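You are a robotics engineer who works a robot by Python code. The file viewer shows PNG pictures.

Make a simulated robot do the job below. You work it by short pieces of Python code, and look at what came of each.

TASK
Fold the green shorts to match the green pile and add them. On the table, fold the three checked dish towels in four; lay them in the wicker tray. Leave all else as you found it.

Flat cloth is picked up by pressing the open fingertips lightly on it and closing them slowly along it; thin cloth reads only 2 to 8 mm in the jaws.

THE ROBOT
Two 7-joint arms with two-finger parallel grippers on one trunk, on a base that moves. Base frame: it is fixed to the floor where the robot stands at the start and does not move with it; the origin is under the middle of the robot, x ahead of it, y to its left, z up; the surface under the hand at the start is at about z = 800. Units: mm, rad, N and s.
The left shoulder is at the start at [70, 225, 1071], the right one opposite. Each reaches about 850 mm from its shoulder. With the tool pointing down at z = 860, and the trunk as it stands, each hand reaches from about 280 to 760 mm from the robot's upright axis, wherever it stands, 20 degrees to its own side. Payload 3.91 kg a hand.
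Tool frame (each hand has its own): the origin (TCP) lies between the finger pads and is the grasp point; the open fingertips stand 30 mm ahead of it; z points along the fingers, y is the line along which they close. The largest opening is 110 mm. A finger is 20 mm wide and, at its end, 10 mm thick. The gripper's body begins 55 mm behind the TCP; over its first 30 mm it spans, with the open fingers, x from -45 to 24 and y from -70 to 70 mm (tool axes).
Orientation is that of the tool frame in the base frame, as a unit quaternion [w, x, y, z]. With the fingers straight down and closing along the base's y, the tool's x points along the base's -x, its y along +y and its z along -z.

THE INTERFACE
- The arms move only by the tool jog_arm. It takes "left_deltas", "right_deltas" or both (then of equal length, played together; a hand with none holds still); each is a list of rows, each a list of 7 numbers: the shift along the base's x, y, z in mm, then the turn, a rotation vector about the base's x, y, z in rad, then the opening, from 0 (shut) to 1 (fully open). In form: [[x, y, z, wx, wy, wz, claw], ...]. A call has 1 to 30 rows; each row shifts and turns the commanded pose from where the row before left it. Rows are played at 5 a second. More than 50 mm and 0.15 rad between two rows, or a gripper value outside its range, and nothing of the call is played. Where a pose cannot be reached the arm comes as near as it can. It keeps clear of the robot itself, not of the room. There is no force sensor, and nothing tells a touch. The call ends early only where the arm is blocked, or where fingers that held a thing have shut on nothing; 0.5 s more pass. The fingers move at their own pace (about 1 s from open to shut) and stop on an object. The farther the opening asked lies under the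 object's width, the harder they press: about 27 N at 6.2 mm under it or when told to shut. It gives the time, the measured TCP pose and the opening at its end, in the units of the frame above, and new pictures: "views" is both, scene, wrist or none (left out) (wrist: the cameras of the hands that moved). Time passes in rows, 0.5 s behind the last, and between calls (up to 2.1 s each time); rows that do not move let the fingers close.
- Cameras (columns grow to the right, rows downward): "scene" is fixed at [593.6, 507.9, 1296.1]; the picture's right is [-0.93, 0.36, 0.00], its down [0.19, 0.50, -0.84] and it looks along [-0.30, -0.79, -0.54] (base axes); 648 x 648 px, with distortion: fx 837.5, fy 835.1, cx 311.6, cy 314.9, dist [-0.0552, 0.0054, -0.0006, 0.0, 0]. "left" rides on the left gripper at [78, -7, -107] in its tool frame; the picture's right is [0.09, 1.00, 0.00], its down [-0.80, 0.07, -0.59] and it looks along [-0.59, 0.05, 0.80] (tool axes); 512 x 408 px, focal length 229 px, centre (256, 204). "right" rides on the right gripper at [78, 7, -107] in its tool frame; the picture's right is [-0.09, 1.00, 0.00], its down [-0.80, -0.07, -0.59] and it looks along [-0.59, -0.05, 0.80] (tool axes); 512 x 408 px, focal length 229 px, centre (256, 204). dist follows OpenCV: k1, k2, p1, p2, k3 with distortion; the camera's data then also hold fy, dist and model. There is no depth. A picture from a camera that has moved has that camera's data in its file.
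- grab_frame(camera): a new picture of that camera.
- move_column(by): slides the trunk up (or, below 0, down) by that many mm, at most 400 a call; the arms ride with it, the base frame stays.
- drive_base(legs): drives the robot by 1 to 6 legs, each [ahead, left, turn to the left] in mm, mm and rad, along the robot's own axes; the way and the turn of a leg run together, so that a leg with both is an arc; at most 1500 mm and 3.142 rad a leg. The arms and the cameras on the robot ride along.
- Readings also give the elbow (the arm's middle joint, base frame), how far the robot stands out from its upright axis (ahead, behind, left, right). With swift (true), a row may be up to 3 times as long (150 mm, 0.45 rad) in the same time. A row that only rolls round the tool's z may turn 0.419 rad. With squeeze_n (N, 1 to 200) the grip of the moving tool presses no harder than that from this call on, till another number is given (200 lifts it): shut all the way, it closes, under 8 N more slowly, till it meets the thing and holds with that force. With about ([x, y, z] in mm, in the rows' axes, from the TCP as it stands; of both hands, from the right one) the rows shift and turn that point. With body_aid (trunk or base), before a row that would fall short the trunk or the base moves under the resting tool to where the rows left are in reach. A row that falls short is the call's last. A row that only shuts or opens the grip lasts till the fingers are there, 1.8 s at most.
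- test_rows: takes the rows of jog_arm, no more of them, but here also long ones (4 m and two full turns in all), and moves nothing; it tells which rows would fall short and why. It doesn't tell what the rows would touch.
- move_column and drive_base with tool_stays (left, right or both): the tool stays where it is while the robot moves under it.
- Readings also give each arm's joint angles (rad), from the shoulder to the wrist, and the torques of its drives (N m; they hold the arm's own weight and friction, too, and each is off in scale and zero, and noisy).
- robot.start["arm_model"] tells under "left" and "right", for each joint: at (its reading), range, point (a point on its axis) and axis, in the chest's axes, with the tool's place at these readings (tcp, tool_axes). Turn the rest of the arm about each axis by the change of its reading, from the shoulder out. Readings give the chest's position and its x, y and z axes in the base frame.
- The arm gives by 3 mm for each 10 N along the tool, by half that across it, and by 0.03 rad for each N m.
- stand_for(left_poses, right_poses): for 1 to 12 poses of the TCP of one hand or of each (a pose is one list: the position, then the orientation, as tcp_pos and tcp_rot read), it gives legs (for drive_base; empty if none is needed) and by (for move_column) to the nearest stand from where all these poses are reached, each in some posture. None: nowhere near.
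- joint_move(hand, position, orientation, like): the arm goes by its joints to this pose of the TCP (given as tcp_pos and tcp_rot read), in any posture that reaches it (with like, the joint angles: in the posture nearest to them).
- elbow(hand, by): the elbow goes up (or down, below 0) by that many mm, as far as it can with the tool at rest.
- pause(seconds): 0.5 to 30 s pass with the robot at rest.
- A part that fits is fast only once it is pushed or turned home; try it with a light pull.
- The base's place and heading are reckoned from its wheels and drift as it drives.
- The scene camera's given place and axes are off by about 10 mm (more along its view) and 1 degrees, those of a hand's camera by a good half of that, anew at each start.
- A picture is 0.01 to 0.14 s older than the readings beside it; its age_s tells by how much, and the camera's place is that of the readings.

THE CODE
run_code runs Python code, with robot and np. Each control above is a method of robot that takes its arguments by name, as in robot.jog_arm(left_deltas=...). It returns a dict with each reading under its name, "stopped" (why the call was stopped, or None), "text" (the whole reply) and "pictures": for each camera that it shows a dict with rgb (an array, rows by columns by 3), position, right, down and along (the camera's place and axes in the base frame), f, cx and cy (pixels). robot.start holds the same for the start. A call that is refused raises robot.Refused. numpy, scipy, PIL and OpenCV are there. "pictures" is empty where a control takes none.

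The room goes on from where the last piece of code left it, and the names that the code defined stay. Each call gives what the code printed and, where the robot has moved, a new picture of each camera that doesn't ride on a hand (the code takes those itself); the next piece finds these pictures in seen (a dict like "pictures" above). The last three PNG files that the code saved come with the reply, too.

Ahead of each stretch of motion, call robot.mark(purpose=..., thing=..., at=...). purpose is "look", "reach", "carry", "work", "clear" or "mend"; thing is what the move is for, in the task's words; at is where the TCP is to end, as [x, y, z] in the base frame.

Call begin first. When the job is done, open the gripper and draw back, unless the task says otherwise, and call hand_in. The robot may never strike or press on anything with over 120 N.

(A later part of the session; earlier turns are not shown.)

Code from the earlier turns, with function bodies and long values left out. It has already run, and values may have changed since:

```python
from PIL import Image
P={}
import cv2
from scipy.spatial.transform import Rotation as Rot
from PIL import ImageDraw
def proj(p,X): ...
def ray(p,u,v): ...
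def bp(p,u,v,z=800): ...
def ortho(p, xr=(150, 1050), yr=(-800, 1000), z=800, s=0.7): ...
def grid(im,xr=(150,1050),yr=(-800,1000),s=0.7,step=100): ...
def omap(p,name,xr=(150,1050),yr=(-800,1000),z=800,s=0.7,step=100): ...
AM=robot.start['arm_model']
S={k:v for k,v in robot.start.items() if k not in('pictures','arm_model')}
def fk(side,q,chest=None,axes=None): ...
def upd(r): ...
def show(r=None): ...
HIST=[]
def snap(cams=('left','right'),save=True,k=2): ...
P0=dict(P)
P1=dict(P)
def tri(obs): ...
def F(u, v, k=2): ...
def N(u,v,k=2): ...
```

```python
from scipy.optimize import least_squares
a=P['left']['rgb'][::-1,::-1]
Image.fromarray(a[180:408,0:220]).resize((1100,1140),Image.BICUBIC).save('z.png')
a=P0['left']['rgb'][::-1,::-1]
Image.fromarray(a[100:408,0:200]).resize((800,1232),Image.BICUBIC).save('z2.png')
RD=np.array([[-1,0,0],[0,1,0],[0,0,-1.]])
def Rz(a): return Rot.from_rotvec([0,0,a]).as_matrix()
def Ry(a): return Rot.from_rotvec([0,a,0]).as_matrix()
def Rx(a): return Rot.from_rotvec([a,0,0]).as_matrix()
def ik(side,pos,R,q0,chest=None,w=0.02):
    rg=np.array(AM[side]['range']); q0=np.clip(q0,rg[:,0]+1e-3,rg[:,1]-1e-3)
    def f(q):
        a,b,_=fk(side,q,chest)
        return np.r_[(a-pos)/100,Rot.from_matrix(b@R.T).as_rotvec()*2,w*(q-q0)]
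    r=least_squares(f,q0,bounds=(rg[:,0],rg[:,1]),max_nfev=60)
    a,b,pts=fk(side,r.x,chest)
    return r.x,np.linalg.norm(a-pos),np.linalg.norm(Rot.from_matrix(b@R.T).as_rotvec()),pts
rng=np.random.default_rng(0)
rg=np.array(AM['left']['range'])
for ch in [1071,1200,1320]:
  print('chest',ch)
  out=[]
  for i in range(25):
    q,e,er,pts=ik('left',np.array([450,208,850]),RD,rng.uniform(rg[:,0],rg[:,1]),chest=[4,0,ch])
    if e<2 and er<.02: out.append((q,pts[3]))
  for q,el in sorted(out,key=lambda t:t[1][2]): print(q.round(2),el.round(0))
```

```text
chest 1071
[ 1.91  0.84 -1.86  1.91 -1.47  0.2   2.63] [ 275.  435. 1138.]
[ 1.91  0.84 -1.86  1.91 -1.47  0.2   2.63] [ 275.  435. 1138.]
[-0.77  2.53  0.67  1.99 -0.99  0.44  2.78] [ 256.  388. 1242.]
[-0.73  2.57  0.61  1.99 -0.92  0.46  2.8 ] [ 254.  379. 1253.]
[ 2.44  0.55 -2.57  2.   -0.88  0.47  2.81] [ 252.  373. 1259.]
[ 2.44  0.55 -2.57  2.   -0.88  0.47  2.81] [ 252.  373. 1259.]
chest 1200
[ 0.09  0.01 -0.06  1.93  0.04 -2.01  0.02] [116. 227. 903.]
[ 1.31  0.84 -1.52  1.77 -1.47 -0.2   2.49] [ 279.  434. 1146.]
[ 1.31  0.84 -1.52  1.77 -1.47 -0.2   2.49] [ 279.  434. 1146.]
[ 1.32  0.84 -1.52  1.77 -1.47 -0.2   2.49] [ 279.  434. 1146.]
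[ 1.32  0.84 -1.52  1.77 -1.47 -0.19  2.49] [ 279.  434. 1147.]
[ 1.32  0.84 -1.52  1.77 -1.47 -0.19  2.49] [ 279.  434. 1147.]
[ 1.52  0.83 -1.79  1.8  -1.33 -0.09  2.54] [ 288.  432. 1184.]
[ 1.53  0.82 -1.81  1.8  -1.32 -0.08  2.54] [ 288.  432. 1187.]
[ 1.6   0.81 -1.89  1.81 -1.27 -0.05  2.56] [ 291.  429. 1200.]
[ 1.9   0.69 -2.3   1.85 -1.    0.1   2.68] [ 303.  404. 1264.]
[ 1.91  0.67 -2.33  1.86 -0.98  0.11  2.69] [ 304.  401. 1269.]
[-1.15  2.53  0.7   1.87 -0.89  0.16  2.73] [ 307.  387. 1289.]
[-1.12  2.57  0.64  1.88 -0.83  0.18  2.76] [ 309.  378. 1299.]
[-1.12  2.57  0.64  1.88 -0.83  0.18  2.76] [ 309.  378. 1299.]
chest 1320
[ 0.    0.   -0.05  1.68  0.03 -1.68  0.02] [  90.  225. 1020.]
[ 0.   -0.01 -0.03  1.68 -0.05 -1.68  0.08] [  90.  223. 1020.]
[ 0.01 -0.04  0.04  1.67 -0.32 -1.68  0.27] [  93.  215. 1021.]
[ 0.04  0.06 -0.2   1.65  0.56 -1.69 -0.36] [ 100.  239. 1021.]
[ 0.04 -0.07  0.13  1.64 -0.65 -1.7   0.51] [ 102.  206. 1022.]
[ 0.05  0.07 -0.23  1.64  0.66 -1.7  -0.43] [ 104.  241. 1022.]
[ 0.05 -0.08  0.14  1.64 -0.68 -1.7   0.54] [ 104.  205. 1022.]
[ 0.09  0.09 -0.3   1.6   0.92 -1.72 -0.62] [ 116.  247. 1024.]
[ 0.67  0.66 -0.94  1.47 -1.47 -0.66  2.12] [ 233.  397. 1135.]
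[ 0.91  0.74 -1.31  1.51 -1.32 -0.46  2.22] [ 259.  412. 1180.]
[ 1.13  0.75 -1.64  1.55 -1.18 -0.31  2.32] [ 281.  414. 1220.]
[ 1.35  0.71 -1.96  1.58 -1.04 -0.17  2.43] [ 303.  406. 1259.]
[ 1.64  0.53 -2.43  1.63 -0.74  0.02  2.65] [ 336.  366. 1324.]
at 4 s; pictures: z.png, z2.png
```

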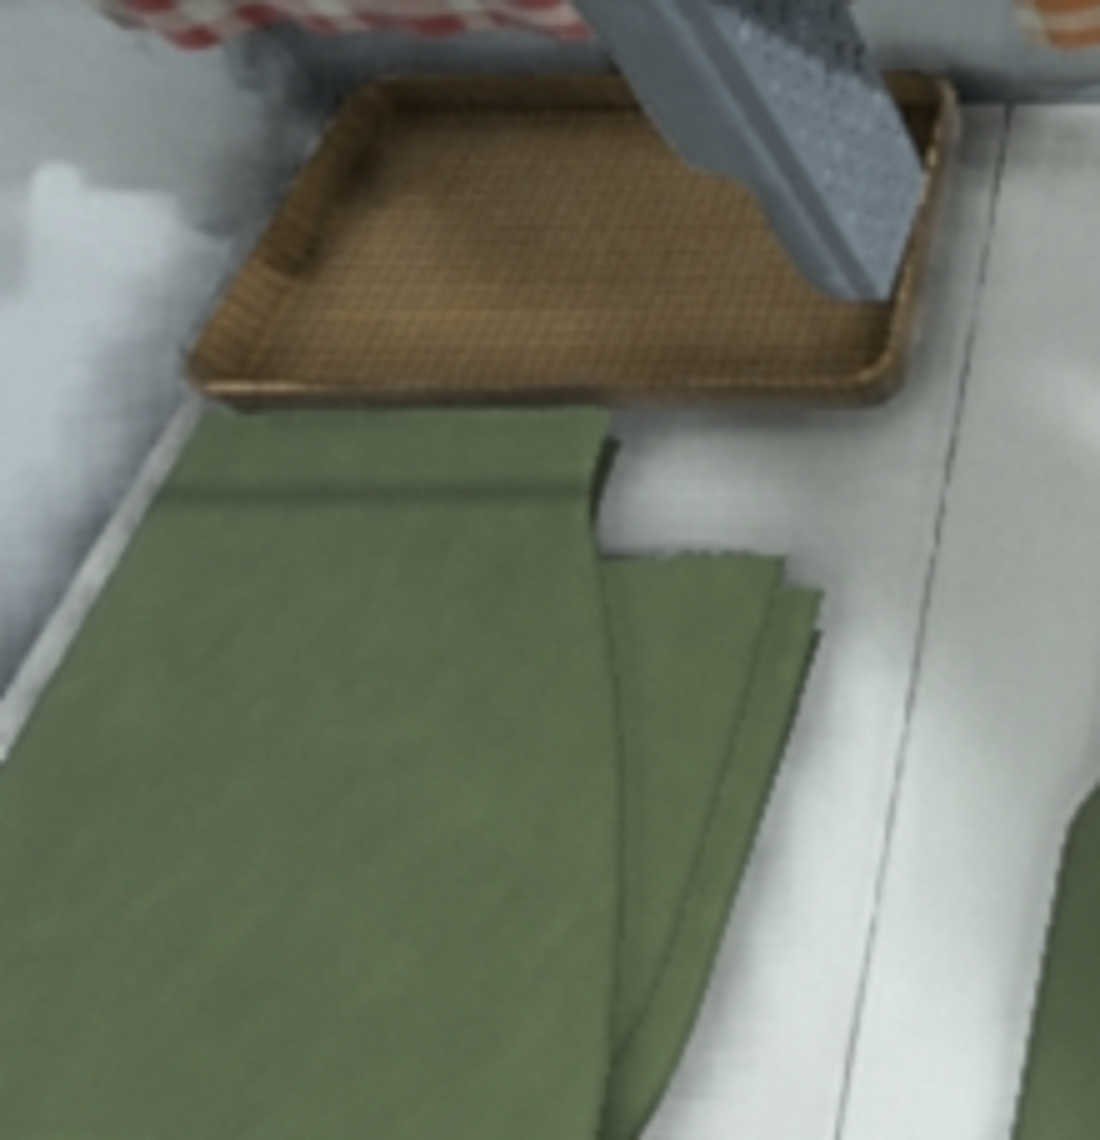

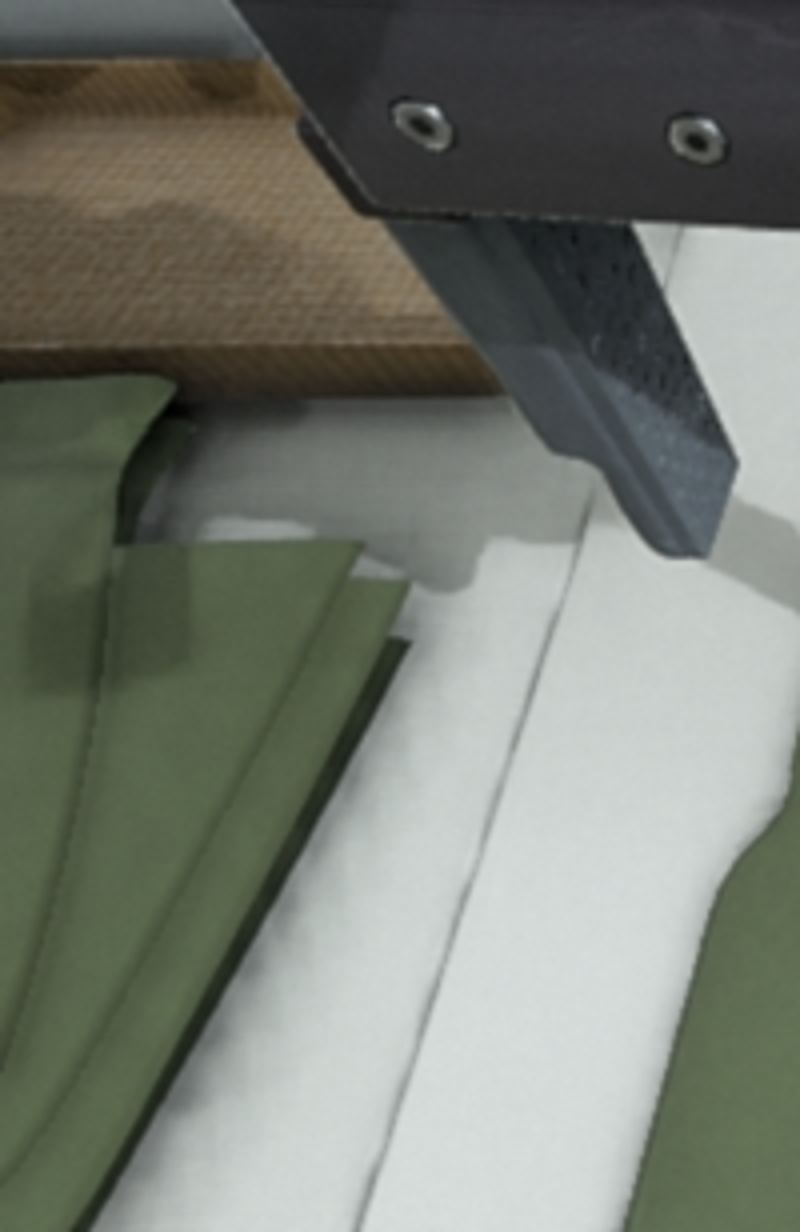

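```python
def rv(R): return Rot.from_matrix(R).as_rotvec()
def quat2R(q): return Rot.from_quat([q[1],q[2],q[3],q[0]]).as_matrix()
def R2quat(R):
    q=Rot.from_matrix(R).as_quat(); return [float(q[3]),float(q[0]),float(q[1]),float(q[2])]
def pose(s): return np.array(S[s+'_tcp_pos'],float),quat2R(S[s+'_tcp_rot'])
def testpose(s,pos,R):
    p0,R0=pose(s)
    row=list(map(float,np.r_[np.array(pos)-p0,rv(R@R0.T),1]))
    return robot.test_rows(**{s+'_deltas':[row]})['text']
for pos,R in [([200,400,1000],Rz(.3)@RD),([220,380,950],Rz(.3)@RD),([250,380,1020],Rz(.3)@RD),([250,330,1020],Rz(.3)@RD),([230,400,1020],Rz(.3)@Ry(-.2)@RD),([300,380,1050],Rz(.3)@RD),([200,350,960],Rz(.3)@RD),([200,350,960],Rz(.0)@RD)]:
    q,e,er,pts=ik('left',np.array(pos),R,S['left_joint angles'])
    print(pos,q.round(2),round(e),round(er,2),pts[3].round(0),testpose('left',pos,R)[:200])
```

```text
[200, 400, 1000] [ 1.7   2.12 -1.91  2.44 -1.47 -0.22  2.18] 0 0.0 [ -69.  490. 1297.] left hand would fall short: row 1 (row 1: joint 3, 5 at its end (1 is at the shoulder); short by 198.0 mm and 0.14 rad; another posture of the arm reaches the last pose; with body_aid the robot looks 
[220, 380, 950] [ 1.82  1.98 -2.24  2.34 -1.32 -0.37  2.22] 0 0.0 [ -28.  506. 1283.] left hand would fall short: row 1 (row 1: joint 3, 5 at its end (1 is at the shoulder); short by 157.0 mm and 0.122 rad; another posture of the arm reaches the last pose; with body_aid the robot looks
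[250, 380, 1020] [ 1.59  1.87 -1.75  2.41 -1.47 -0.12  2.4 ] 0 0.0 [   2.  517. 1316.] left hand would fall short: row 1 (row 1: joint 3, 5 at its end (1 is at the shoulder); short by 139.0 mm and 0.122 rad; another posture of the arm reaches the last pose; with body_aid the robot looks
[250, 330, 1020] [ 1.59  1.73 -1.77  2.51 -1.47 -0.15  2.64] 0 0.0 [  43.  524. 1316.] left hand would fall short: row 1 (row 1: joint 3, 5 at its end (1 is at the shoulder); short by 80.0 mm and 0.07 rad; another posture of the arm reaches the last pose; with body_aid the robot looks f
[230, 400, 1020] [ 1.87  2.24 -1.94  2.51 -1.47 -0.33  2.13] 0 0.0 [ -92.  471. 1264.] left hand would fall short: row 1 (row 1: joint 3, 5 at its end (1 is at the shoulder); short by 180.0 mm and 0.192 rad; another posture of the arm reaches the last pose; with body_aid the robot looks
[300, 380, 1050] [ 0.99  1.72 -1.06  2.3  -1.47  0.02  2.48] 0 0.0 [  54.  524. 1344.] left hand would fall short: row 1 (row 1: joint 3, 5 at its end (1 is at the shoulder); short by 95.0 mm and 0.105 rad; another posture of the arm reaches the last pose; with body_aid the robot looks 
[200, 350, 960] [ 1.81  2.01 -2.24  2.47 -1.36 -0.41  2.32] 0 0.0 [ -35.  504. 1282.] left hand would fall short: row 1 (row 1: joint 3, 4, 5 at its end (1 is at the shoulder); short by 145.0 mm and 0.105 rad; another posture of the arm reaches the last pose; with body_aid the robot lo
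[200, 350, 960] [ 1.8   2.   -2.24  2.47 -1.35 -0.41  2.02] 0 0.0 [ -34.  504. 1284.] left hand would fall short: row 1 (row 1: joint 3, 4, 5 at its end (1 is at the shoulder); short by 145.0 mm and 0.0 rad; another posture of the arm reaches the last pose; with body_aid the robot look
at 4 s; pictures: scene
```

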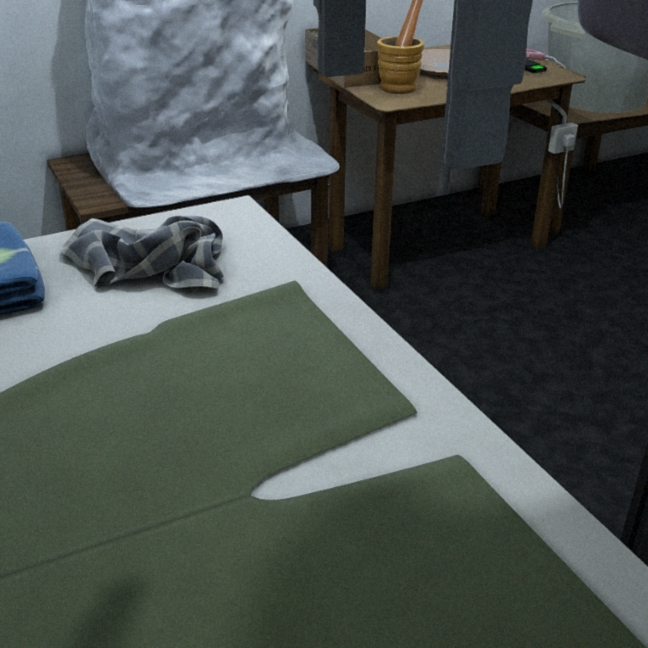

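```python
def testpath(s,wps):
    p0,R0=pose(s); rows=[]
    for pos,R in wps:
        rows.append(list(map(float,np.r_[np.array(pos)-p0,rv(R@R0.T),1]))); p0=np.array(pos,float);R0=R
    return robot.test_rows(**{s+'_deltas':rows})['text'][:260]
for w in [[([450,208,1000],RD)],[([450,208,1000],RD),([450,400,1000],RD)],[([450,208,1000],RD),([300,208,1000],RD)],[([450,208,1000],RD),([300,350,1000],RD)],[([450,208,900],RD),([300,350,900],RD)],[([450,208,900],RD),([200,350,900],RD)],[([450,208,900],RD),([450,500,900],RD)],[([450,208,900],RD),([700,208,845],Ry(-.5)@RD)],[([450,208,900],RD),([700,0,845],Ry(-.5)@RD)],[([300,208,1000],RD)],[([280,300,1000],RD)]]:
    print([x[0] for x in w],testpath('left',w))
```

```text
[[450, 208, 1000]] every row is in reach
[[450, 208, 1000], [450, 400, 1000]] every row is in reach
[[450, 208, 1000], [300, 208, 1000]] every row is in reach
[[450, 208, 1000], [300, 350, 1000]] every row is in reach
[[450, 208, 900], [300, 350, 900]] every row is in reach
[[450, 208, 900], [200, 350, 900]] every row is in reach
[[450, 208, 900], [450, 500, 900]] every row is in reach
[[450, 208, 900], [700, 208, 845]] every row is in reach
[[450, 208, 900], [700, 0, 845]] left hand would fall short: row 2 (row 2: joint 3 at its end (1 is at the shoulder); short by 14.0 mm and 0.017 rad; another posture of the arm reaches the last pose; with body_aid the robot looks for a place from which the rows are in reach)
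[[300, 208, 1000]] every row is in reach
[[280, 300, 1000]] every row is in reach
at 4 s; pictures: scene
```

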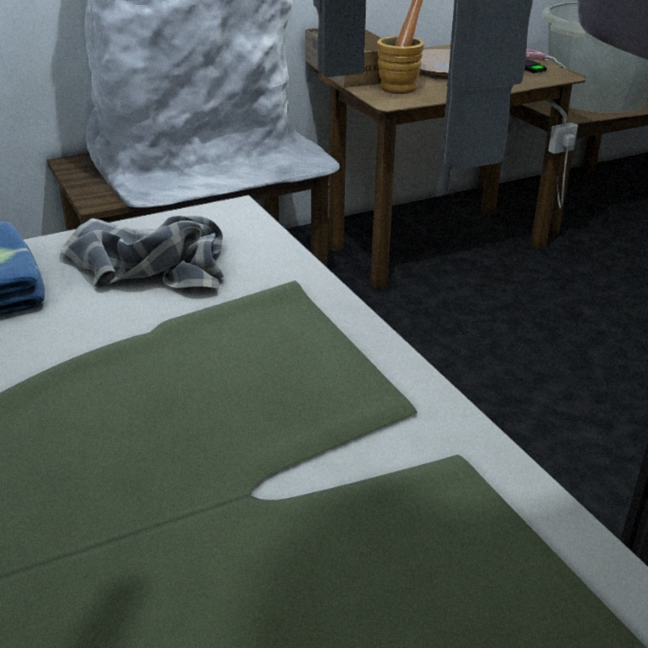

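```python
from scipy.spatial.transform import Slerp
from scipy.interpolate import PchipInterpolator
CMD={}; GR={'left':1.0,'right':1.0}
def resync(sides=('left','right')):
    for s in sides: CMD[s]=pose(s)
resync()
def plan(wp,step=40,astep=0.12,times=None,ease=True,smooth=True,nmin=1):
    """wp: {side:[(pos,R,grip),...]} equal lengths. returns rows and the poses"""
    n=len(next(iter(wp.values()))); K={}
    for s,w in wp.items():
        k=[(CMD[s][0],CMD[s][1],GR[s])]
        for pos,R,g in w: k.append((k[-1][0] if pos is None else np.array(pos,float),k[-1][1] if R is None else R,k[-1][2] if g is None else g))
        K[s]=k
    if times is None:
        times=[max(0.3,max(max(np.linalg.norm(K[s][i+1][0]-K[s][i][0])/step,np.linalg.norm(rv(K[s][i+1][1]@K[s][i][1].T))/astep) for s in K)) for i in range(n)]
    T=np.r_[0,np.cumsum(times)]
    N=max(nmin,int(np.ceil(T[-1]-1e-6))+(1 if ease and T[-1]>2 else 0))
    while True:
        w=np.ones(N)
        if ease and N>=4: w[0]=.6; w[-1]=.45
        tt=np.minimum(np.cumsum(w)/w.sum()*T[-1],T[-1]); rows={}; poses={}; ok=True
        for s,k in K.items():
            ps=np.array([a[0] for a in k])
            pp=PchipInterpolator(T,ps)(tt) if (smooth and n>1) else np.stack([np.interp(tt,T,ps[:,j]) for j in range(3)],1)
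            RR=Slerp(T,Rot.from_matrix([a[1] for a in k]))(tt).as_matrix(); gg=np.interp(tt,T,[a[2] for a in k])
            p0,R0=CMD[s]; rr=[]
            for p,R,g in zip(pp,RR,gg):
                d=p-p0; a=rv(R@R0.T)
                if np.linalg.norm(d)>49.5 or np.linalg.norm(a)>0.148: ok=False
                rr.append([float(x) for x in np.r_[d,a,np.clip(g,0,1)]]); p0,R0=p,R
            rows[s]=rr; poses[s]=list(zip(pp,RR,gg))
        if ok: return rows,poses
        N+=1
def test(wp,**kw):
    rows,_=plan(wp,**kw); n=len(next(iter(rows.values())))
    if n>30:
        m=int(np.ceil(n/30)); r2={}
        for s,rr in rows.items():
            r2[s]=[]
            for i in range(0,n,m):
                c=np.array(rr[i:i+m]); Rr=Rot.identity()
                for a in c: Rr=Rot.from_rotvec(a[3:6])*Rr
                r2[s].append([float(x) for x in np.r_[c[:,:3].sum(0),Rr.as_rotvec(),c[-1,6]]])
        rows=r2
    t=robot.test_rows(**{s+'_deltas':r for s,r in rows.items()})['text']
    return f'{n} rows: '+t
def go(wp,check=True,extra=None,quiet=False,**kw):
    rows,poses=plan(wp,**kw); n=len(next(iter(rows.values())))
    if check:
        t=test(wp,**kw)
        if 'every row is in reach' not in t or 'short' in t: raise RuntimeError('not moved: '+t)
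    for i in range(0,n,30):
        r=upd(robot.jog_arm(**{s+'_deltas':rr[i:i+30] for s,rr in rows.items()},**(extra or {})))
        j=min(n,i+30)-1
        for s in rows: CMD[s]=(poses[s][j][0],poses[s][j][1]); GR[s]=float(poses[s][j][2])
        if r['stopped']:
            print(r['text']); resync(list(rows)); raise RuntimeError('stopped: '+str(r['stopped']))
    if not quiet:
        for s in rows:
            p,R=pose(s); print(s,n,'rows; at',p,'err',(p-CMD[s][0]).round(1),'rot',rv(R@CMD[s][1].T).round(3),'w',S[s+'_grip_width'],'q',S[s+'_joint angles'])
    return r
print('orange corner',tri([(P1['left'],*F(712,362)),(P1['right'],*F(118,372))]))
for yaw in [.3,.5]:
  for p in [[230,340,1000],[230,380,1000],[250,380,1040],[200,340,970]]:
    print(yaw,p,test({'left':[([380,240,1040],Rz(yaw/2)@RD,1),(p,Rz(yaw)@RD,1)]})[:150])
for p in [[400,-150,1150],[400,-120,1200]]:
    print(test({'right':[(p,Rz(.45)@Ry(-.6)@RD,1)]}))
```

```text
orange corner (array([ 579.61413091,   91.90217627, 1119.22347491]), [array([ 0.3, -3. ]), array([0.4, 2.4])])
0.3 [230, 340, 1000] 11 rows: every row is in reach
0.3 [230, 380, 1000] 12 rows: every row is in reach
0.3 [250, 380, 1040] 12 rows: left hand would fall short: row 10, 11, 12 (row 10: joint 3, 5 at its end (1 is at the shoulder); short by 16.0 mm and 0.017 rad; another pos
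0.3 [200, 340, 970] 12 rows: every row is in reach
0.5 [230, 340, 1000] 11 rows: every row is in reach
0.5 [230, 380, 1000] 12 rows: every row is in reach
0.5 [250, 380, 1040] 12 rows: left hand would fall short: row 10, 11, 12 (row 10: joint 3, 5 at its end (1 is at the shoulder); short by 16.0 mm and 0.017 rad; another pos
0.5 [200, 340, 970] 12 rows: every row is in reach
8 rows: every row is in reach
8 rows: every row is in reach
at 4 s; pictures: scene
```

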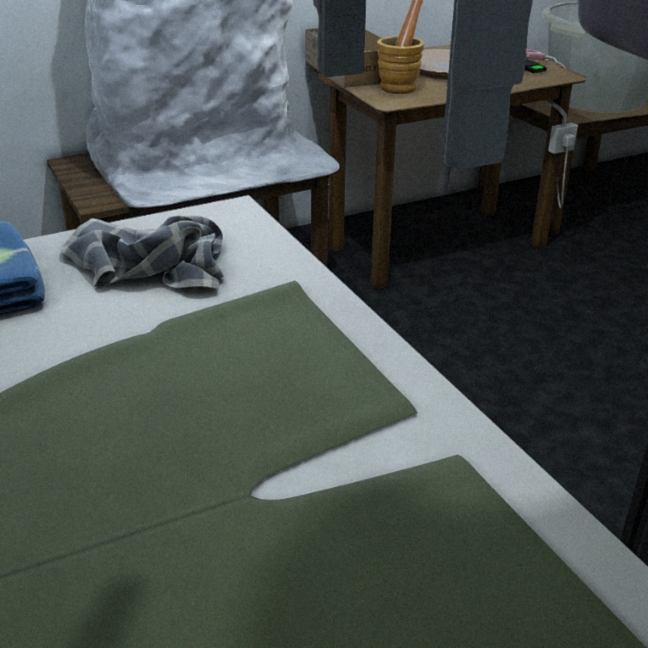

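```python
robot.mark(purpose='look',thing='the green pile and the hanging towels',at=[220,370,1000])
go({'left':[([380,240,1040],Rz(.25)@RD,1),([220,370,1000],Rz(.5)@RD,1)],
    'right':[([390,-185,1230],Rz(.2)@Ry(-.35)@RD,1),([380,-170,1170],Rz(.4)@Ry(-.7)@RD,1)]})
snap(); P2=dict(P); show()
omap(P['left'],'o_left.png',xr=(50,850),yr=(-200,1000),z=820,s=1)
```

```text
Traceback (most recent call last):
  File "code11", line 3, in <module>
    go({'left':[([380,240,1040],Rz(.25)@RD,1),([220,370,1000],Rz(.5)@RD,1)],
    ~~^^^^^^^^^^^^^^^^^^^^^^^^^^^^^^^^^^^^^^^^^^^^^^^^^^^^^^^^^^^^^^^^^^^^^^
  File "code10", line 52, in go
    if 'every row is in reach' not in t or 'short' in t: raise RuntimeError('not moved: '+t)
                                                         ^^^^^^^^^^^^^^^^^^^^^^^^^^^^^^^^^^^
RuntimeError: not moved: 12 rows: right hand would fall short: row 9, 10, 11, 12 (row 9: joint 4 at its end (1 is at the shoulder); short by 10.0 mm and 0.07 rad; the last pose is in reach with the trunk moved by -150.0 mm; with body_aid the robot looks for a place from which the rows are in reach)
at 4 s; pictures: scene
```

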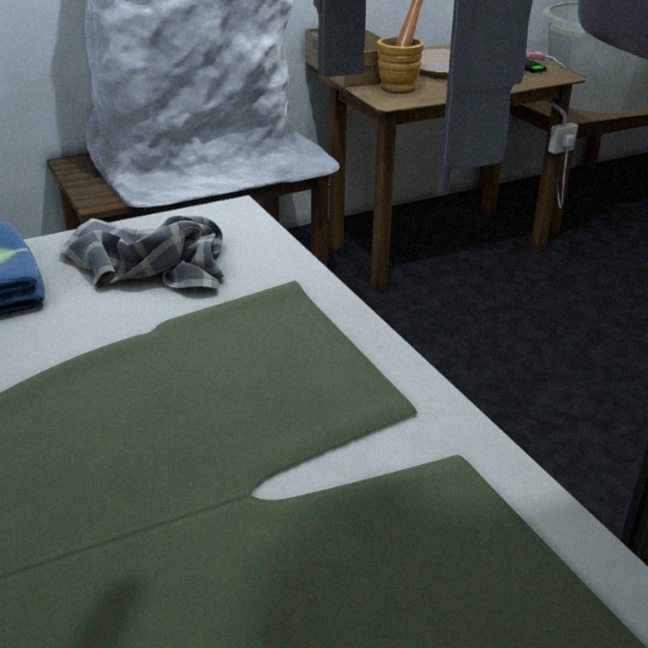

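```python
robot.mark(purpose='look',thing='the green pile and the hanging towels',at=[220,370,1000])
go({'left':[([380,240,1040],Rz(.25)@RD,1),([220,370,1000],Rz(.5)@RD,1)],
    'right':[([410,-165,1230],Rz(.2)@Ry(-.35)@RD,1),([430,-130,1170],Rz(.4)@Ry(-.7)@RD,1)]})
snap(); P2=dict(P); show()
omap(P['left'],'o_left.png',xr=(50,850),yr=(-200,1000),z=820,s=1)
```

```text
left 12 rows; at [ 218.4  370.  1001.4] err [-1.6  0.   1.4] rot [ 0.004  0.001 -0.003] w 110.0 q [1.669, 1.977, -1.911, 2.482, -1.445, -0.227, 2.566]
right 12 rows; at [ 427.3 -130.  1171.6] err [-2.7  0.   1.6] rot [ 0.001 -0.004 -0.001] w 110.0 q [2.342, 1.009, -2.098, 2.498, -0.991, -0.264, 2.609]
left [218.4, 370.0, 1001.4] [0.0, -0.246, 0.969, 0.002] w 110.0 q [1.669, 1.977, -1.911, 2.482, -1.445, -0.227, 2.566]
right [427.3, -130.0, 1171.6] [0.338, -0.186, 0.92, 0.068] w 110.0 q [2.342, 1.009, -2.098, 2.498, -0.991, -0.264, 2.609]
base [1.1, 1.7, 0.0] chest [2.8, 0.8, 1320.9] t 7.1 stopped None
at 7 s; pictures: scene, left.png, right.png, o_left.png
```

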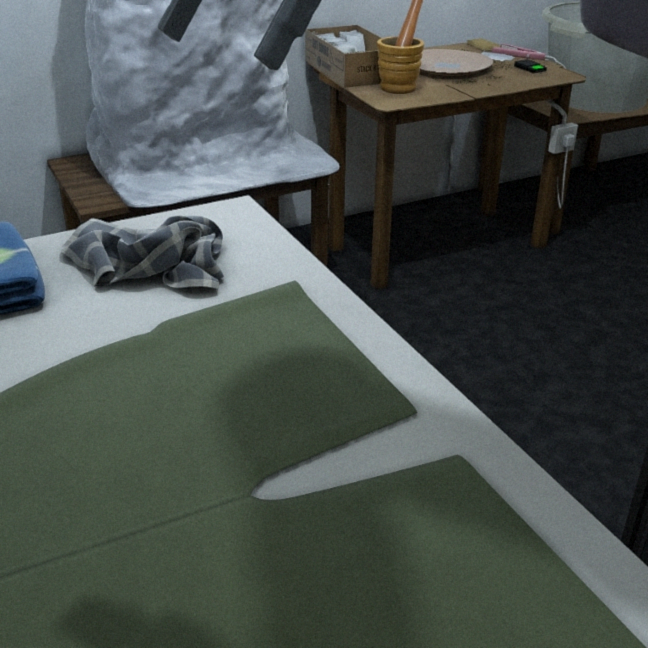

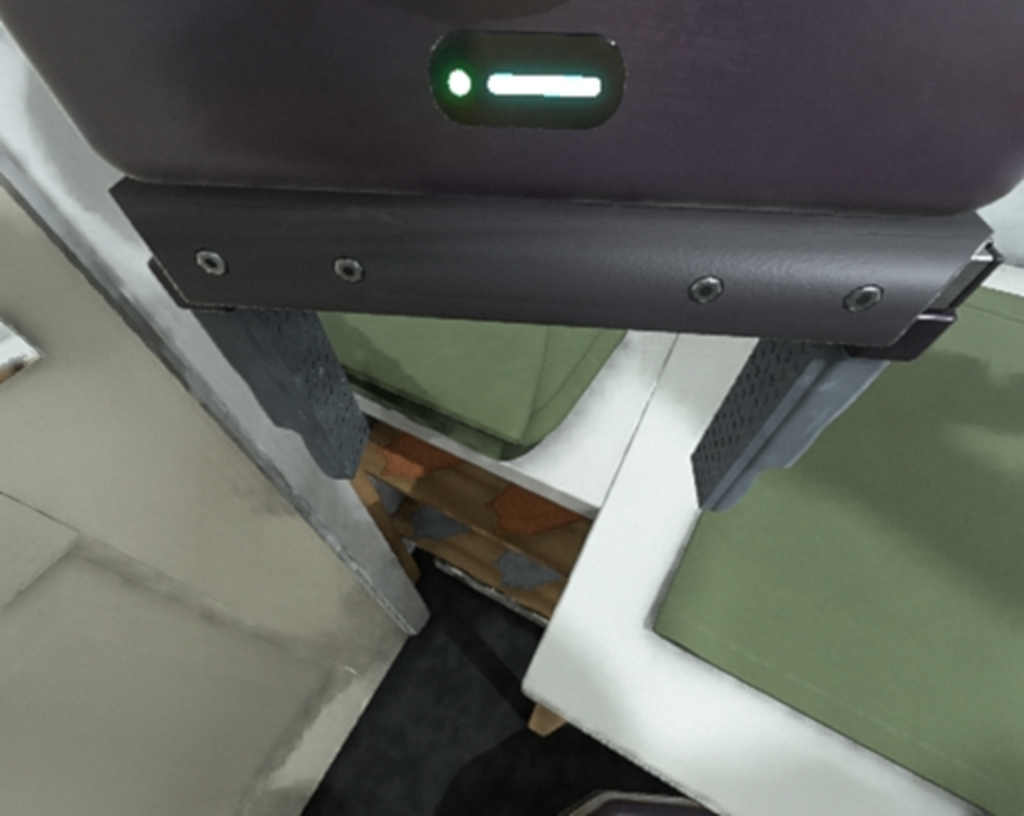

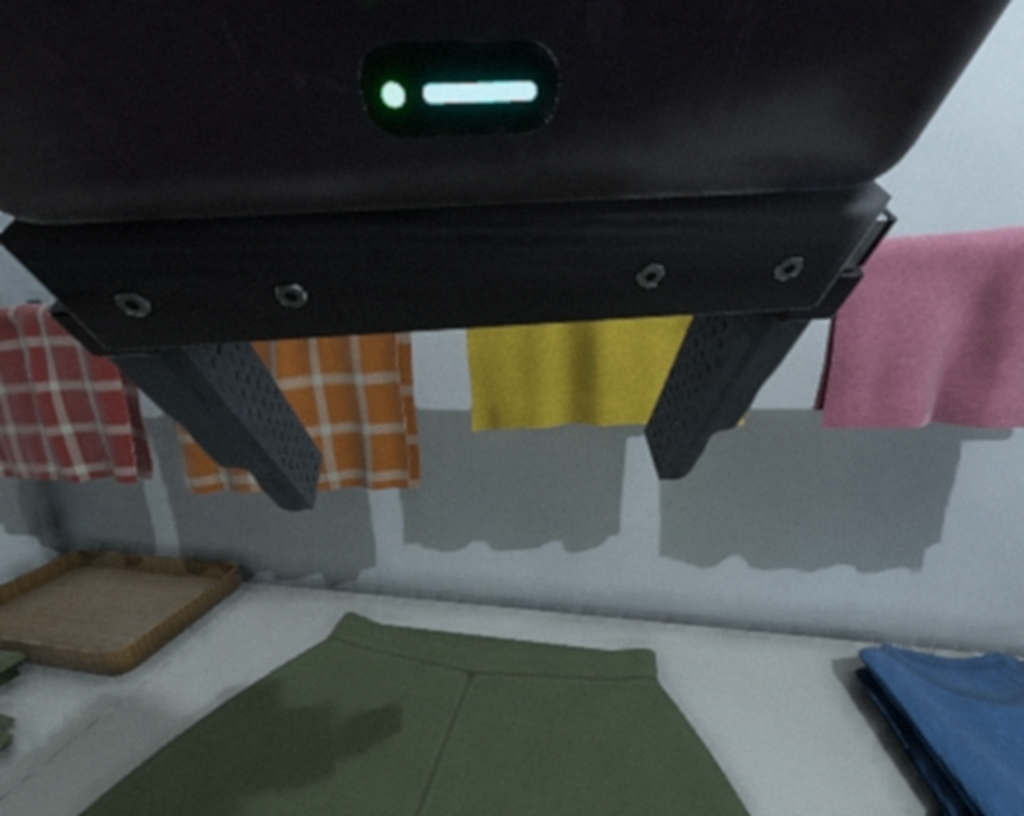

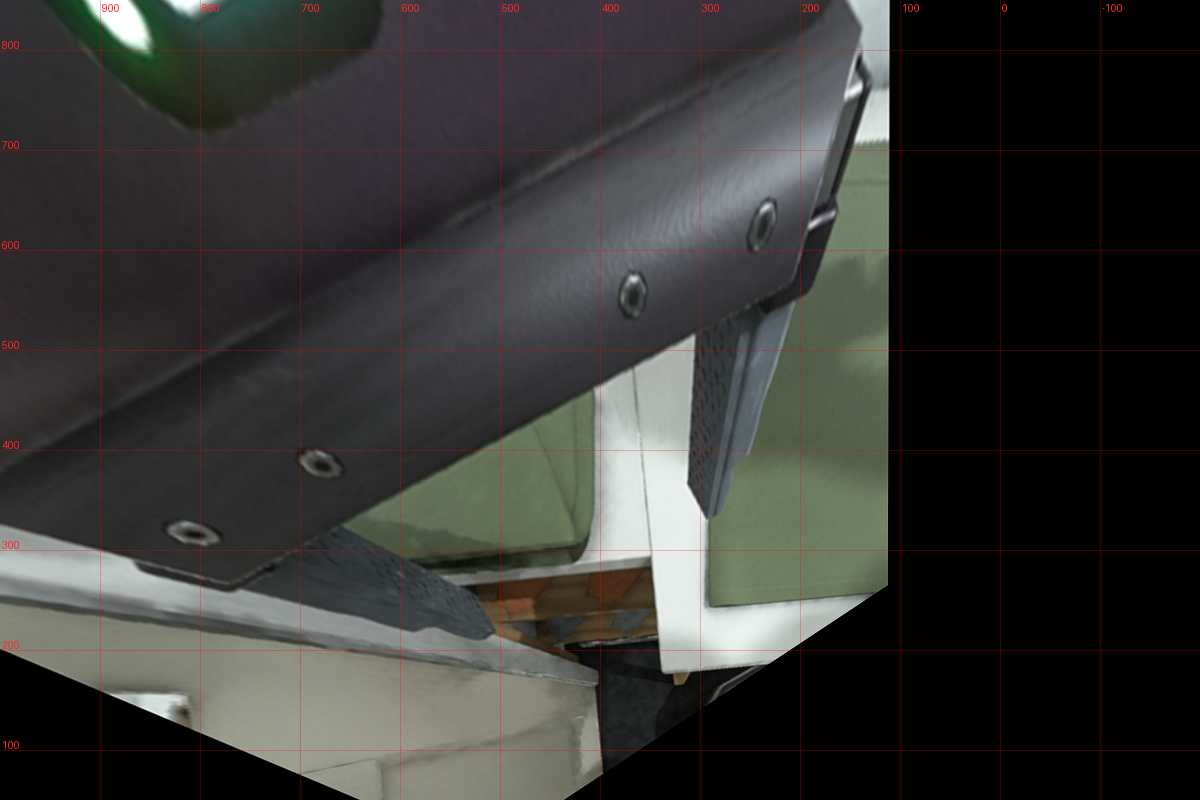

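```python
np.set_printoptions(suppress=True,precision=3,linewidth=160)
L=P2['left'];R_=P2['right']
for n,uv,z in [('door foot',(415,635),0),('door foot2',(305,812),0),('leg foot',(543,736),0),('leg foot',(530,728),0),('shelf foot',(418,582),0),('base corner z100',(600,793),100),('base corner z300',(600,793),300),('base corner z300',(690,800),300),('base corner z300',(560,815),300),('table corner',(523,693),805)]:
    print(n,bp(L,*F(*uv),z=z).round(0))
def crop(p,box,k,name,flip=True):
    # box in flipped 2x coordinates
    a=p['rgb'][::-1,::-1] if flip else p['rgb']
    I=Image.fromarray(a).resize((a.shape[1]*2*k,a.shape[0]*2*k),Image.BICUBIC).crop([b*k for b in box]); D=ImageDraw.Draw(I,'RGBA')
    st=20 if k>=4 else 50
    for u in range(int(np.ceil(box[0]/st)*st),box[2],st): D.line([((u-box[0])*k,0),((u-box[0])*k,8)],fill='red'); D.text(((u-box[0])*k+2,8),str(u),fill='red')
    for v in range(int(np.ceil(box[1]/st)*st),box[3],st): D.line([(0,(v-box[1])*k),(8,(v-box[1])*k)],fill='red'); D.text((10,(v-box[1])*k-4),str(v),fill='red')
    I.save(name)
crop(L,(300,290,700,520),3,'z.png')
crop(R_,(0,270,500,780),2,'z2.png')
print('orange BR',tri([(P1['left'],*F(708,366)),(R_,*F(420,486))]))
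print('orange BL',tri([(P1['left'],*F(418,378)),(R_,*F(192,492))]))
print('waist L',tri([(P1['left'],*F(529,429)),(R_,*F(351,613))]))
print('waist R',tri([(P1['right'],*F(467,397)),(R_,*F(654,651))]))
print('waist C',tri([(P1['left'],*F(677,468)),(P1['right'],*F(338,449)),(R_,*F(472,672))]))
print('pile waist corner',tri([(P1['left'],*F(244,523)),(P0['left'],*N(936,426)),(R_,*F(26,654))]))
print('pile hem corner',tri([(P1['left'],*F(314,582)),(P0['left'],*N(843,345)),(R_,*F(14,716))]))
```

```text
door foot [199. 615.   0.]
door foot2 [-136.  590.    0.]
leg foot [200. 286.   0.]
leg foot [197. 315.   0.]
shelf foot [290. 684.   0.]
base corner z100 [182. 170. 100.]
base corner z300 [177. 201. 300.]
base corner z300 [237.  97. 300.]
base corner z300 [127. 235. 300.]
table corner [177. 336. 805.]
orange BR (array([ 660.326,   51.889, 1034.703]), [array([-0.1,  0.1]), array([ 0.1, -0.1])])
orange BL (array([ 626.731,  308.774, 1024.008]), [array([ 1. , -2.4]), array([-1.8,  1.7])])
waist L (array([717.288, 208.538, 824.123]), [array([ 0.3, -0.8]), array([-0.6,  0.8])])
waist R (array([ 772.278, -160.221,  803.728]), [array([-0.2, -0. ]), array([0.3, 0. ])])
waist C (array([672.52 ,  20.059, 827.856]), [array([ 0.8, -0.8]), array([-1.3, -1. ]), array([-0.,  3.])])
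pile waist corner (array([548.742, 523.58 , 835.924]), [array([-0.1, -2. ]), array([ 4.5, -1. ]), array([-4.5,  2.1])])
pile hem corner (array([491.921, 420.946, 837.669]), [array([ 0.1, -2. ]), array([ 3.3, -1.3]), array([-4.6,  2.6])])
at 7 s; pictures: z.png, z2.png
```

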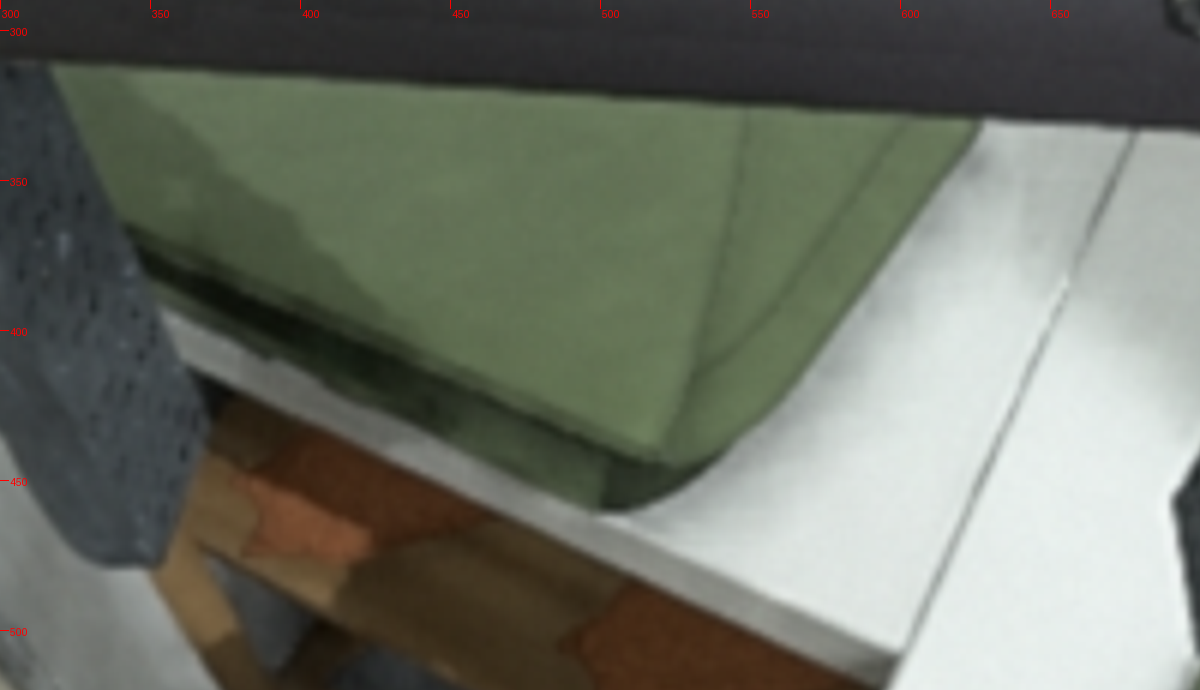

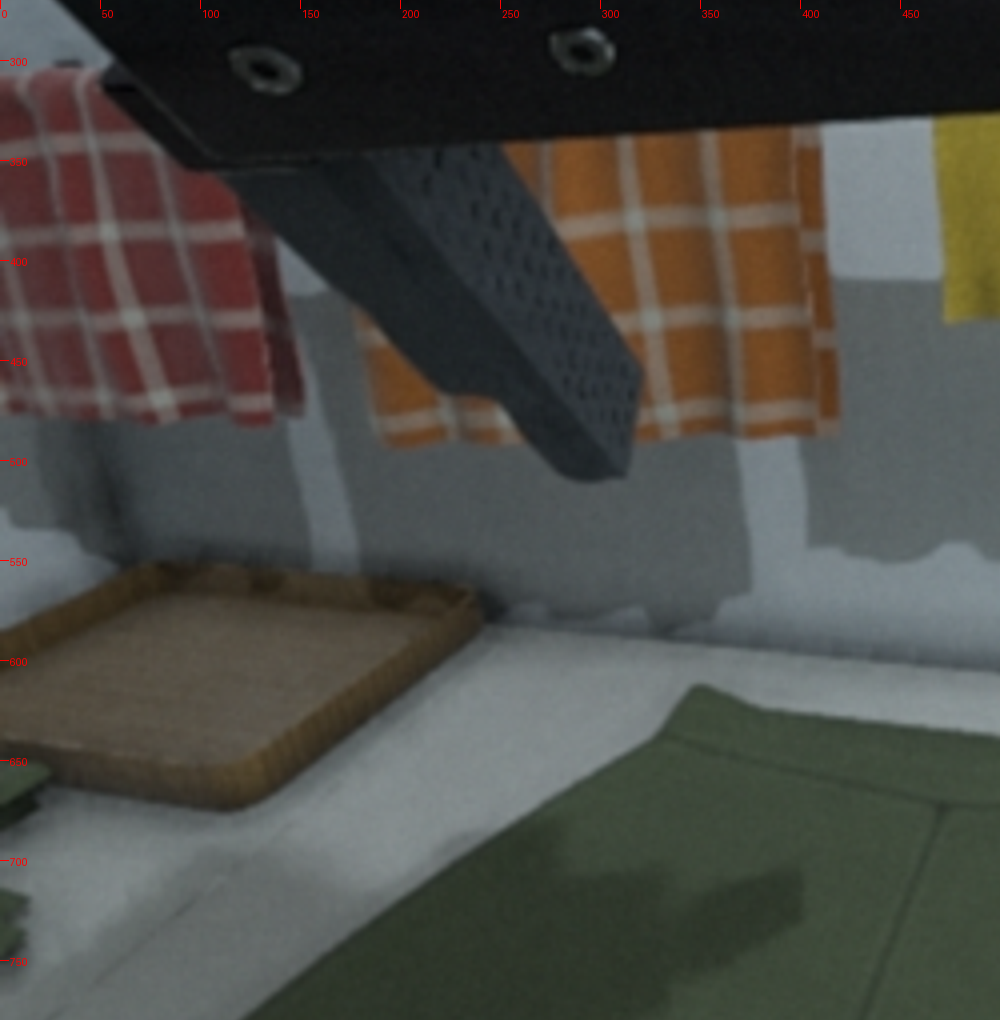

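```python
crop(L,(0,0,620,816),2,'z.png')
a=L['rgb'][::-1,::-1].astype(float); a=(255*(a/255)**0.45).astype('u1')
Image.fromarray(a[260:408,170:400]).resize((1150,740),Image.BICUBIC).save('z2.png')
print(S['stands out'],S['left_elbow'],S['right_elbow'],L['position'])
for uv in [(430,612),(415,635),(405,632)]: print(bp(L,*F(*uv),z=0))
for uv in [(0,150),(0,185),(0,20),(60,120),(355,480),(330,480),(20,350),(40,357)]:
    d=ray(L,*F(*uv)); t=(615-L['position'][1])/d[1]; print(uv,(L['position']+t*d).round(0))
```

```text
[480.0, 260.0, 580.0, 540.0] [-30.0, 508.0, 1305.0] [202.0, -470.0, 1435.0] [ 153.8  327.5 1108.5]
[254.481 618.044   0.   ]
[199.479 615.301   0.   ]
[191.873 637.729   0.   ]
(0, 150) [ 202.  615. 1020.]
(0, 185) [ 193.  615. 1009.]
(0, 20) [ 232.  615. 1057.]
(60, 120) [ 228.  615. 1023.]
(355, 480) [259. 615. 635.]
(330, 480) [237. 615. 672.]
(20, 350) [151. 615. 946.]
(40, 357) [154. 615. 938.]
at 7 s; pictures: z.png, z2.png
```

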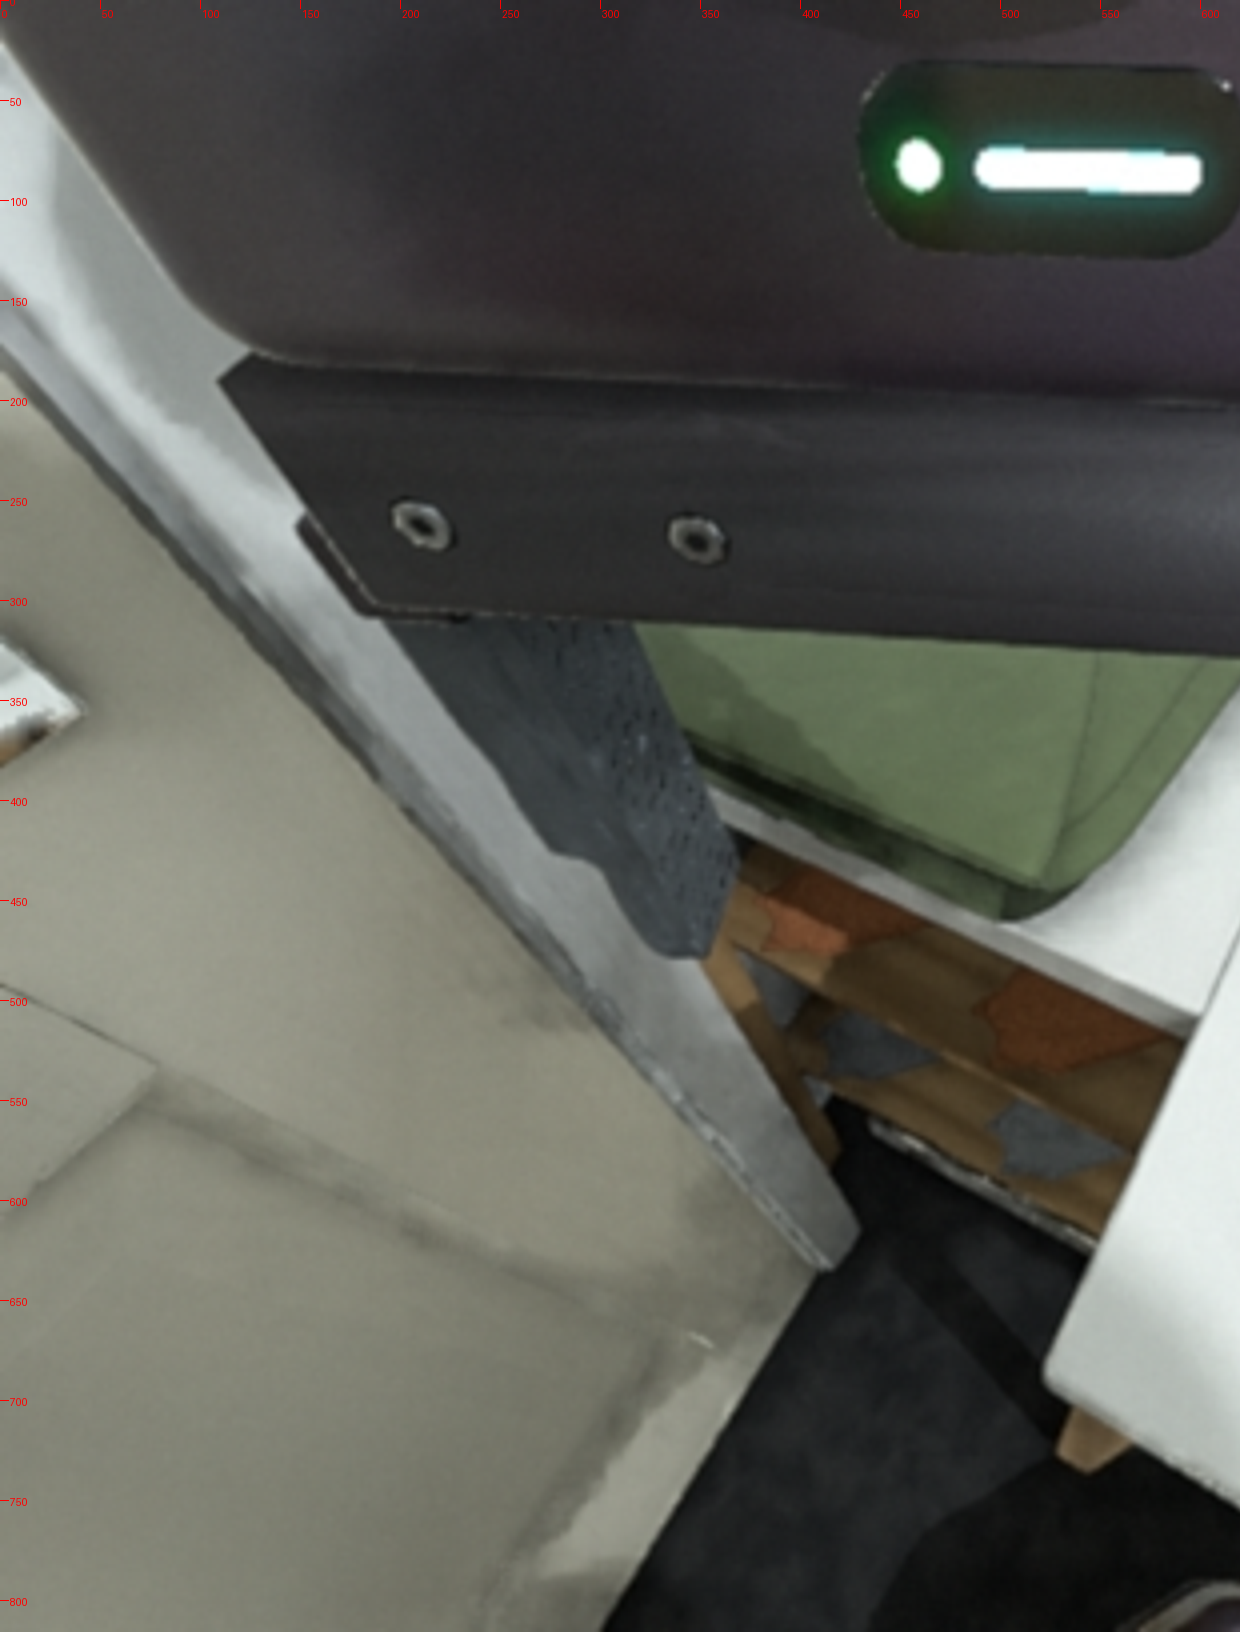

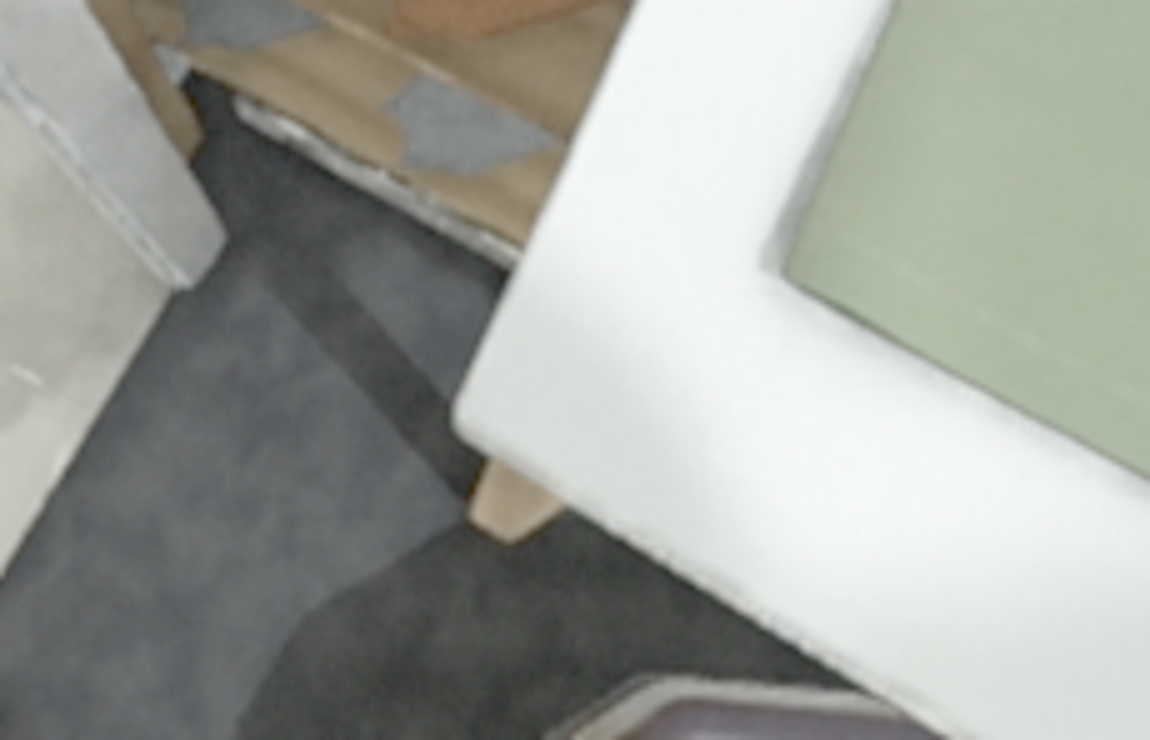

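```python
from scipy.spatial import cKDTree
from skimage import measure
```

```text
Traceback (most recent call last):
  File "code15", line 3, in <module>
    from skimage import measure
ModuleNotFoundError: No module named 'skimage'
at 7 s; pictures: none, as the robot has not moved
```

```python
from scipy.spatial import cKDTree
from scipy import ndimage as ndi
def edges(p):
    a=cv2.GaussianBlur(p['rgb'].astype('f4'),(0,0),0.8)
    s=a.sum(2)+1; g=(a[...,1]-a[...,2])/s
    green=(g>0.05)&(a[...,1]>a[...,0]*1.05)
    lum=s/3
    white=(np.abs(g)<0.02)&(lum>115)
    green=ndi.binary_opening(green,iterations=2); white=ndi.binary_opening(white,iterations=2)
    gx=cv2.Sobel(lum,cv2.CV_32F,1,0);gy=cv2.Sobel(lum,cv2.CV_32F,0,1);m=np.hypot(gx,gy)
    cand=ndi.binary_dilation(green,iterations=3)&ndi.binary_dilation(white,iterations=3)&(m>25)
    cand[:4]=cand[-4:]=0;cand[:,:4]=cand[:,-4:]=0
    v,u=np.nonzero(cand); nx=gx[v,u]/m[v,u];ny=gy[v,u]/m[v,u]
    f=lambda d:ndi.map_coordinates(m,[v+d*ny,u+d*nx],order=1)
    a0,a1,a2=f(-1),f(0),f(1); k=(a1>a0)&(a1>=a2); d=0.5*(a0-a2)/(a0-2*a1+a2-1e-6)
    return np.c_[u+d*nx,v+d*ny][k]
def rays(p,uv):
    x=(uv[:,0]-p['cx'])/p['f']; y=(uv[:,1]-p['cy'])/p.get('fy',p['f'])
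    if 'dist' in p:
        q=cv2.undistortPoints(np.c_[x,y][:,None].astype(float),np.eye(3),np.array(p['dist'],float))[:,0]; x,y=q.T
    return p['along']+x[:,None]*p['right']+y[:,None]*p['down']
def bps(p,uv,z):
    d=rays(p,np.asarray(uv,float)); return p['position']+d*((z-p['position'][2])/d[:,2])[:,None]
def corr(p,c):
    A=np.array([p['right'],p['down'],p['along']]).T; B=A@Rot.from_rotvec(c[3:]).as_matrix()
    q=dict(p); q['position']=p['position']+A@c[:3]; q['right'],q['down'],q['along']=B.T; return q
V=[('left',P0['left']),('left',P1['left']),('left',P2['left']),('right',P0['right']),('right',P1['right']),('right',P2['right']),('scene',P1['scene'])]
E=[]
for c,p in V:
    e=edges(p); X=bps(p,e+0.5,810); k=(X[:,1]<330)&(X[:,1]>-350)&(X[:,0]>220)&(X[:,0]<800)&~((X[:,0]>690)&(X[:,1]>160)); E.append(e[k]+0.5); print(c,k.sum())
ci={'left':0,'right':1,'scene':2}
def clouds(x): return [bps(corr(p,x[1+6*ci[c]:7+6*ci[c]]),e,x[0])[:,:2] for (c,p),e in zip(V,E)]
x=np.r_[812,np.zeros(18)]; x[13:16]=[0,0,0]
sig=np.r_[30,[4,4,4,.007,.007,.007]*2,[8,8,14,.015,.015,.015]]
for it,th in enumerate([45,40,30,20,12,8,5,4,3,3]):
    C=clouds(x); M=[]
    for j in range(len(V)):
        T=cKDTree(C[j])
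        for i in range(len(V)):
            if i==j: continue
            d,idx=T.query(C[i][::3],k=7); ok=d[:,0]<th; nb=C[j][idx[ok]]
            if ok.sum()<5: continue
            cen=nb.mean(1); w,vv=np.linalg.eigh(np.einsum('nki,nkj->nij',nb-cen[:,None],nb-cen[:,None])); n=vv[:,:,0]
            tang=np.abs(((C[i][::3][ok]-cen)*vv[:,:,1]).sum(1))<4
            M.append((i,j,np.arange(len(C[i]))[::3][ok][tang],idx[ok][tang],n[tang]))
    def f(x):
        C=clouds(x); r=[((C[i][a]-C[j][b].mean(1))*n).sum(1)/4 for i,j,a,b,n in M]
        return np.r_[np.concatenate(r),(x-np.r_[805,np.zeros(18)])/sig]
    r=least_squares(f,x,x_scale=sig); x=r.x
    print(it,round(x[0],1),len(r.fun),(r.fun[:-19].std()*4).round(2))
print(x[1:].reshape(3,6)); print(np.sqrt(np.diag(np.linalg.inv(r.jac.T@r.jac)))[:13])
xcal=x.copy()
I=Image.new('RGB',(1400,1200),'white');D=ImageDraw.Draw(I)
for C_,col in zip(clouds(x),['red','orange','brown','blue','cyan','purple','green']):
    for a,b in C_: D.point(((350-b)*2,(800-a)*2),fill=col)
I.save('z.png')
```

```text
left 561
left 611
left 262
right 653
right 730
right 302
scene 692
0 813.4 2661 6.77
1 804.2 2734 1.85
2 804.0 2743 0.92
3 804.0 2748 0.82
4 803.9 2744 0.71
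5 803.9 2735 0.71
6 803.9 2719 0.68
7 803.9 2711 0.67
8 803.7 2680 0.62
9 803.6 2678 0.61
[[ -2.025  -2.028   0.943  -0.008   0.012  -0.003]
 [ -8.443   0.072   1.823  -0.     -0.011   0.002]
 [ -8.082 -10.435   0.448   0.011  -0.005  -0.006]]
[1.353 2.06  1.723 0.864 0.001 0.002 0.002 1.872 1.878 0.598 0.001 0.001 0.001]
at 7 s; pictures: z.png
```

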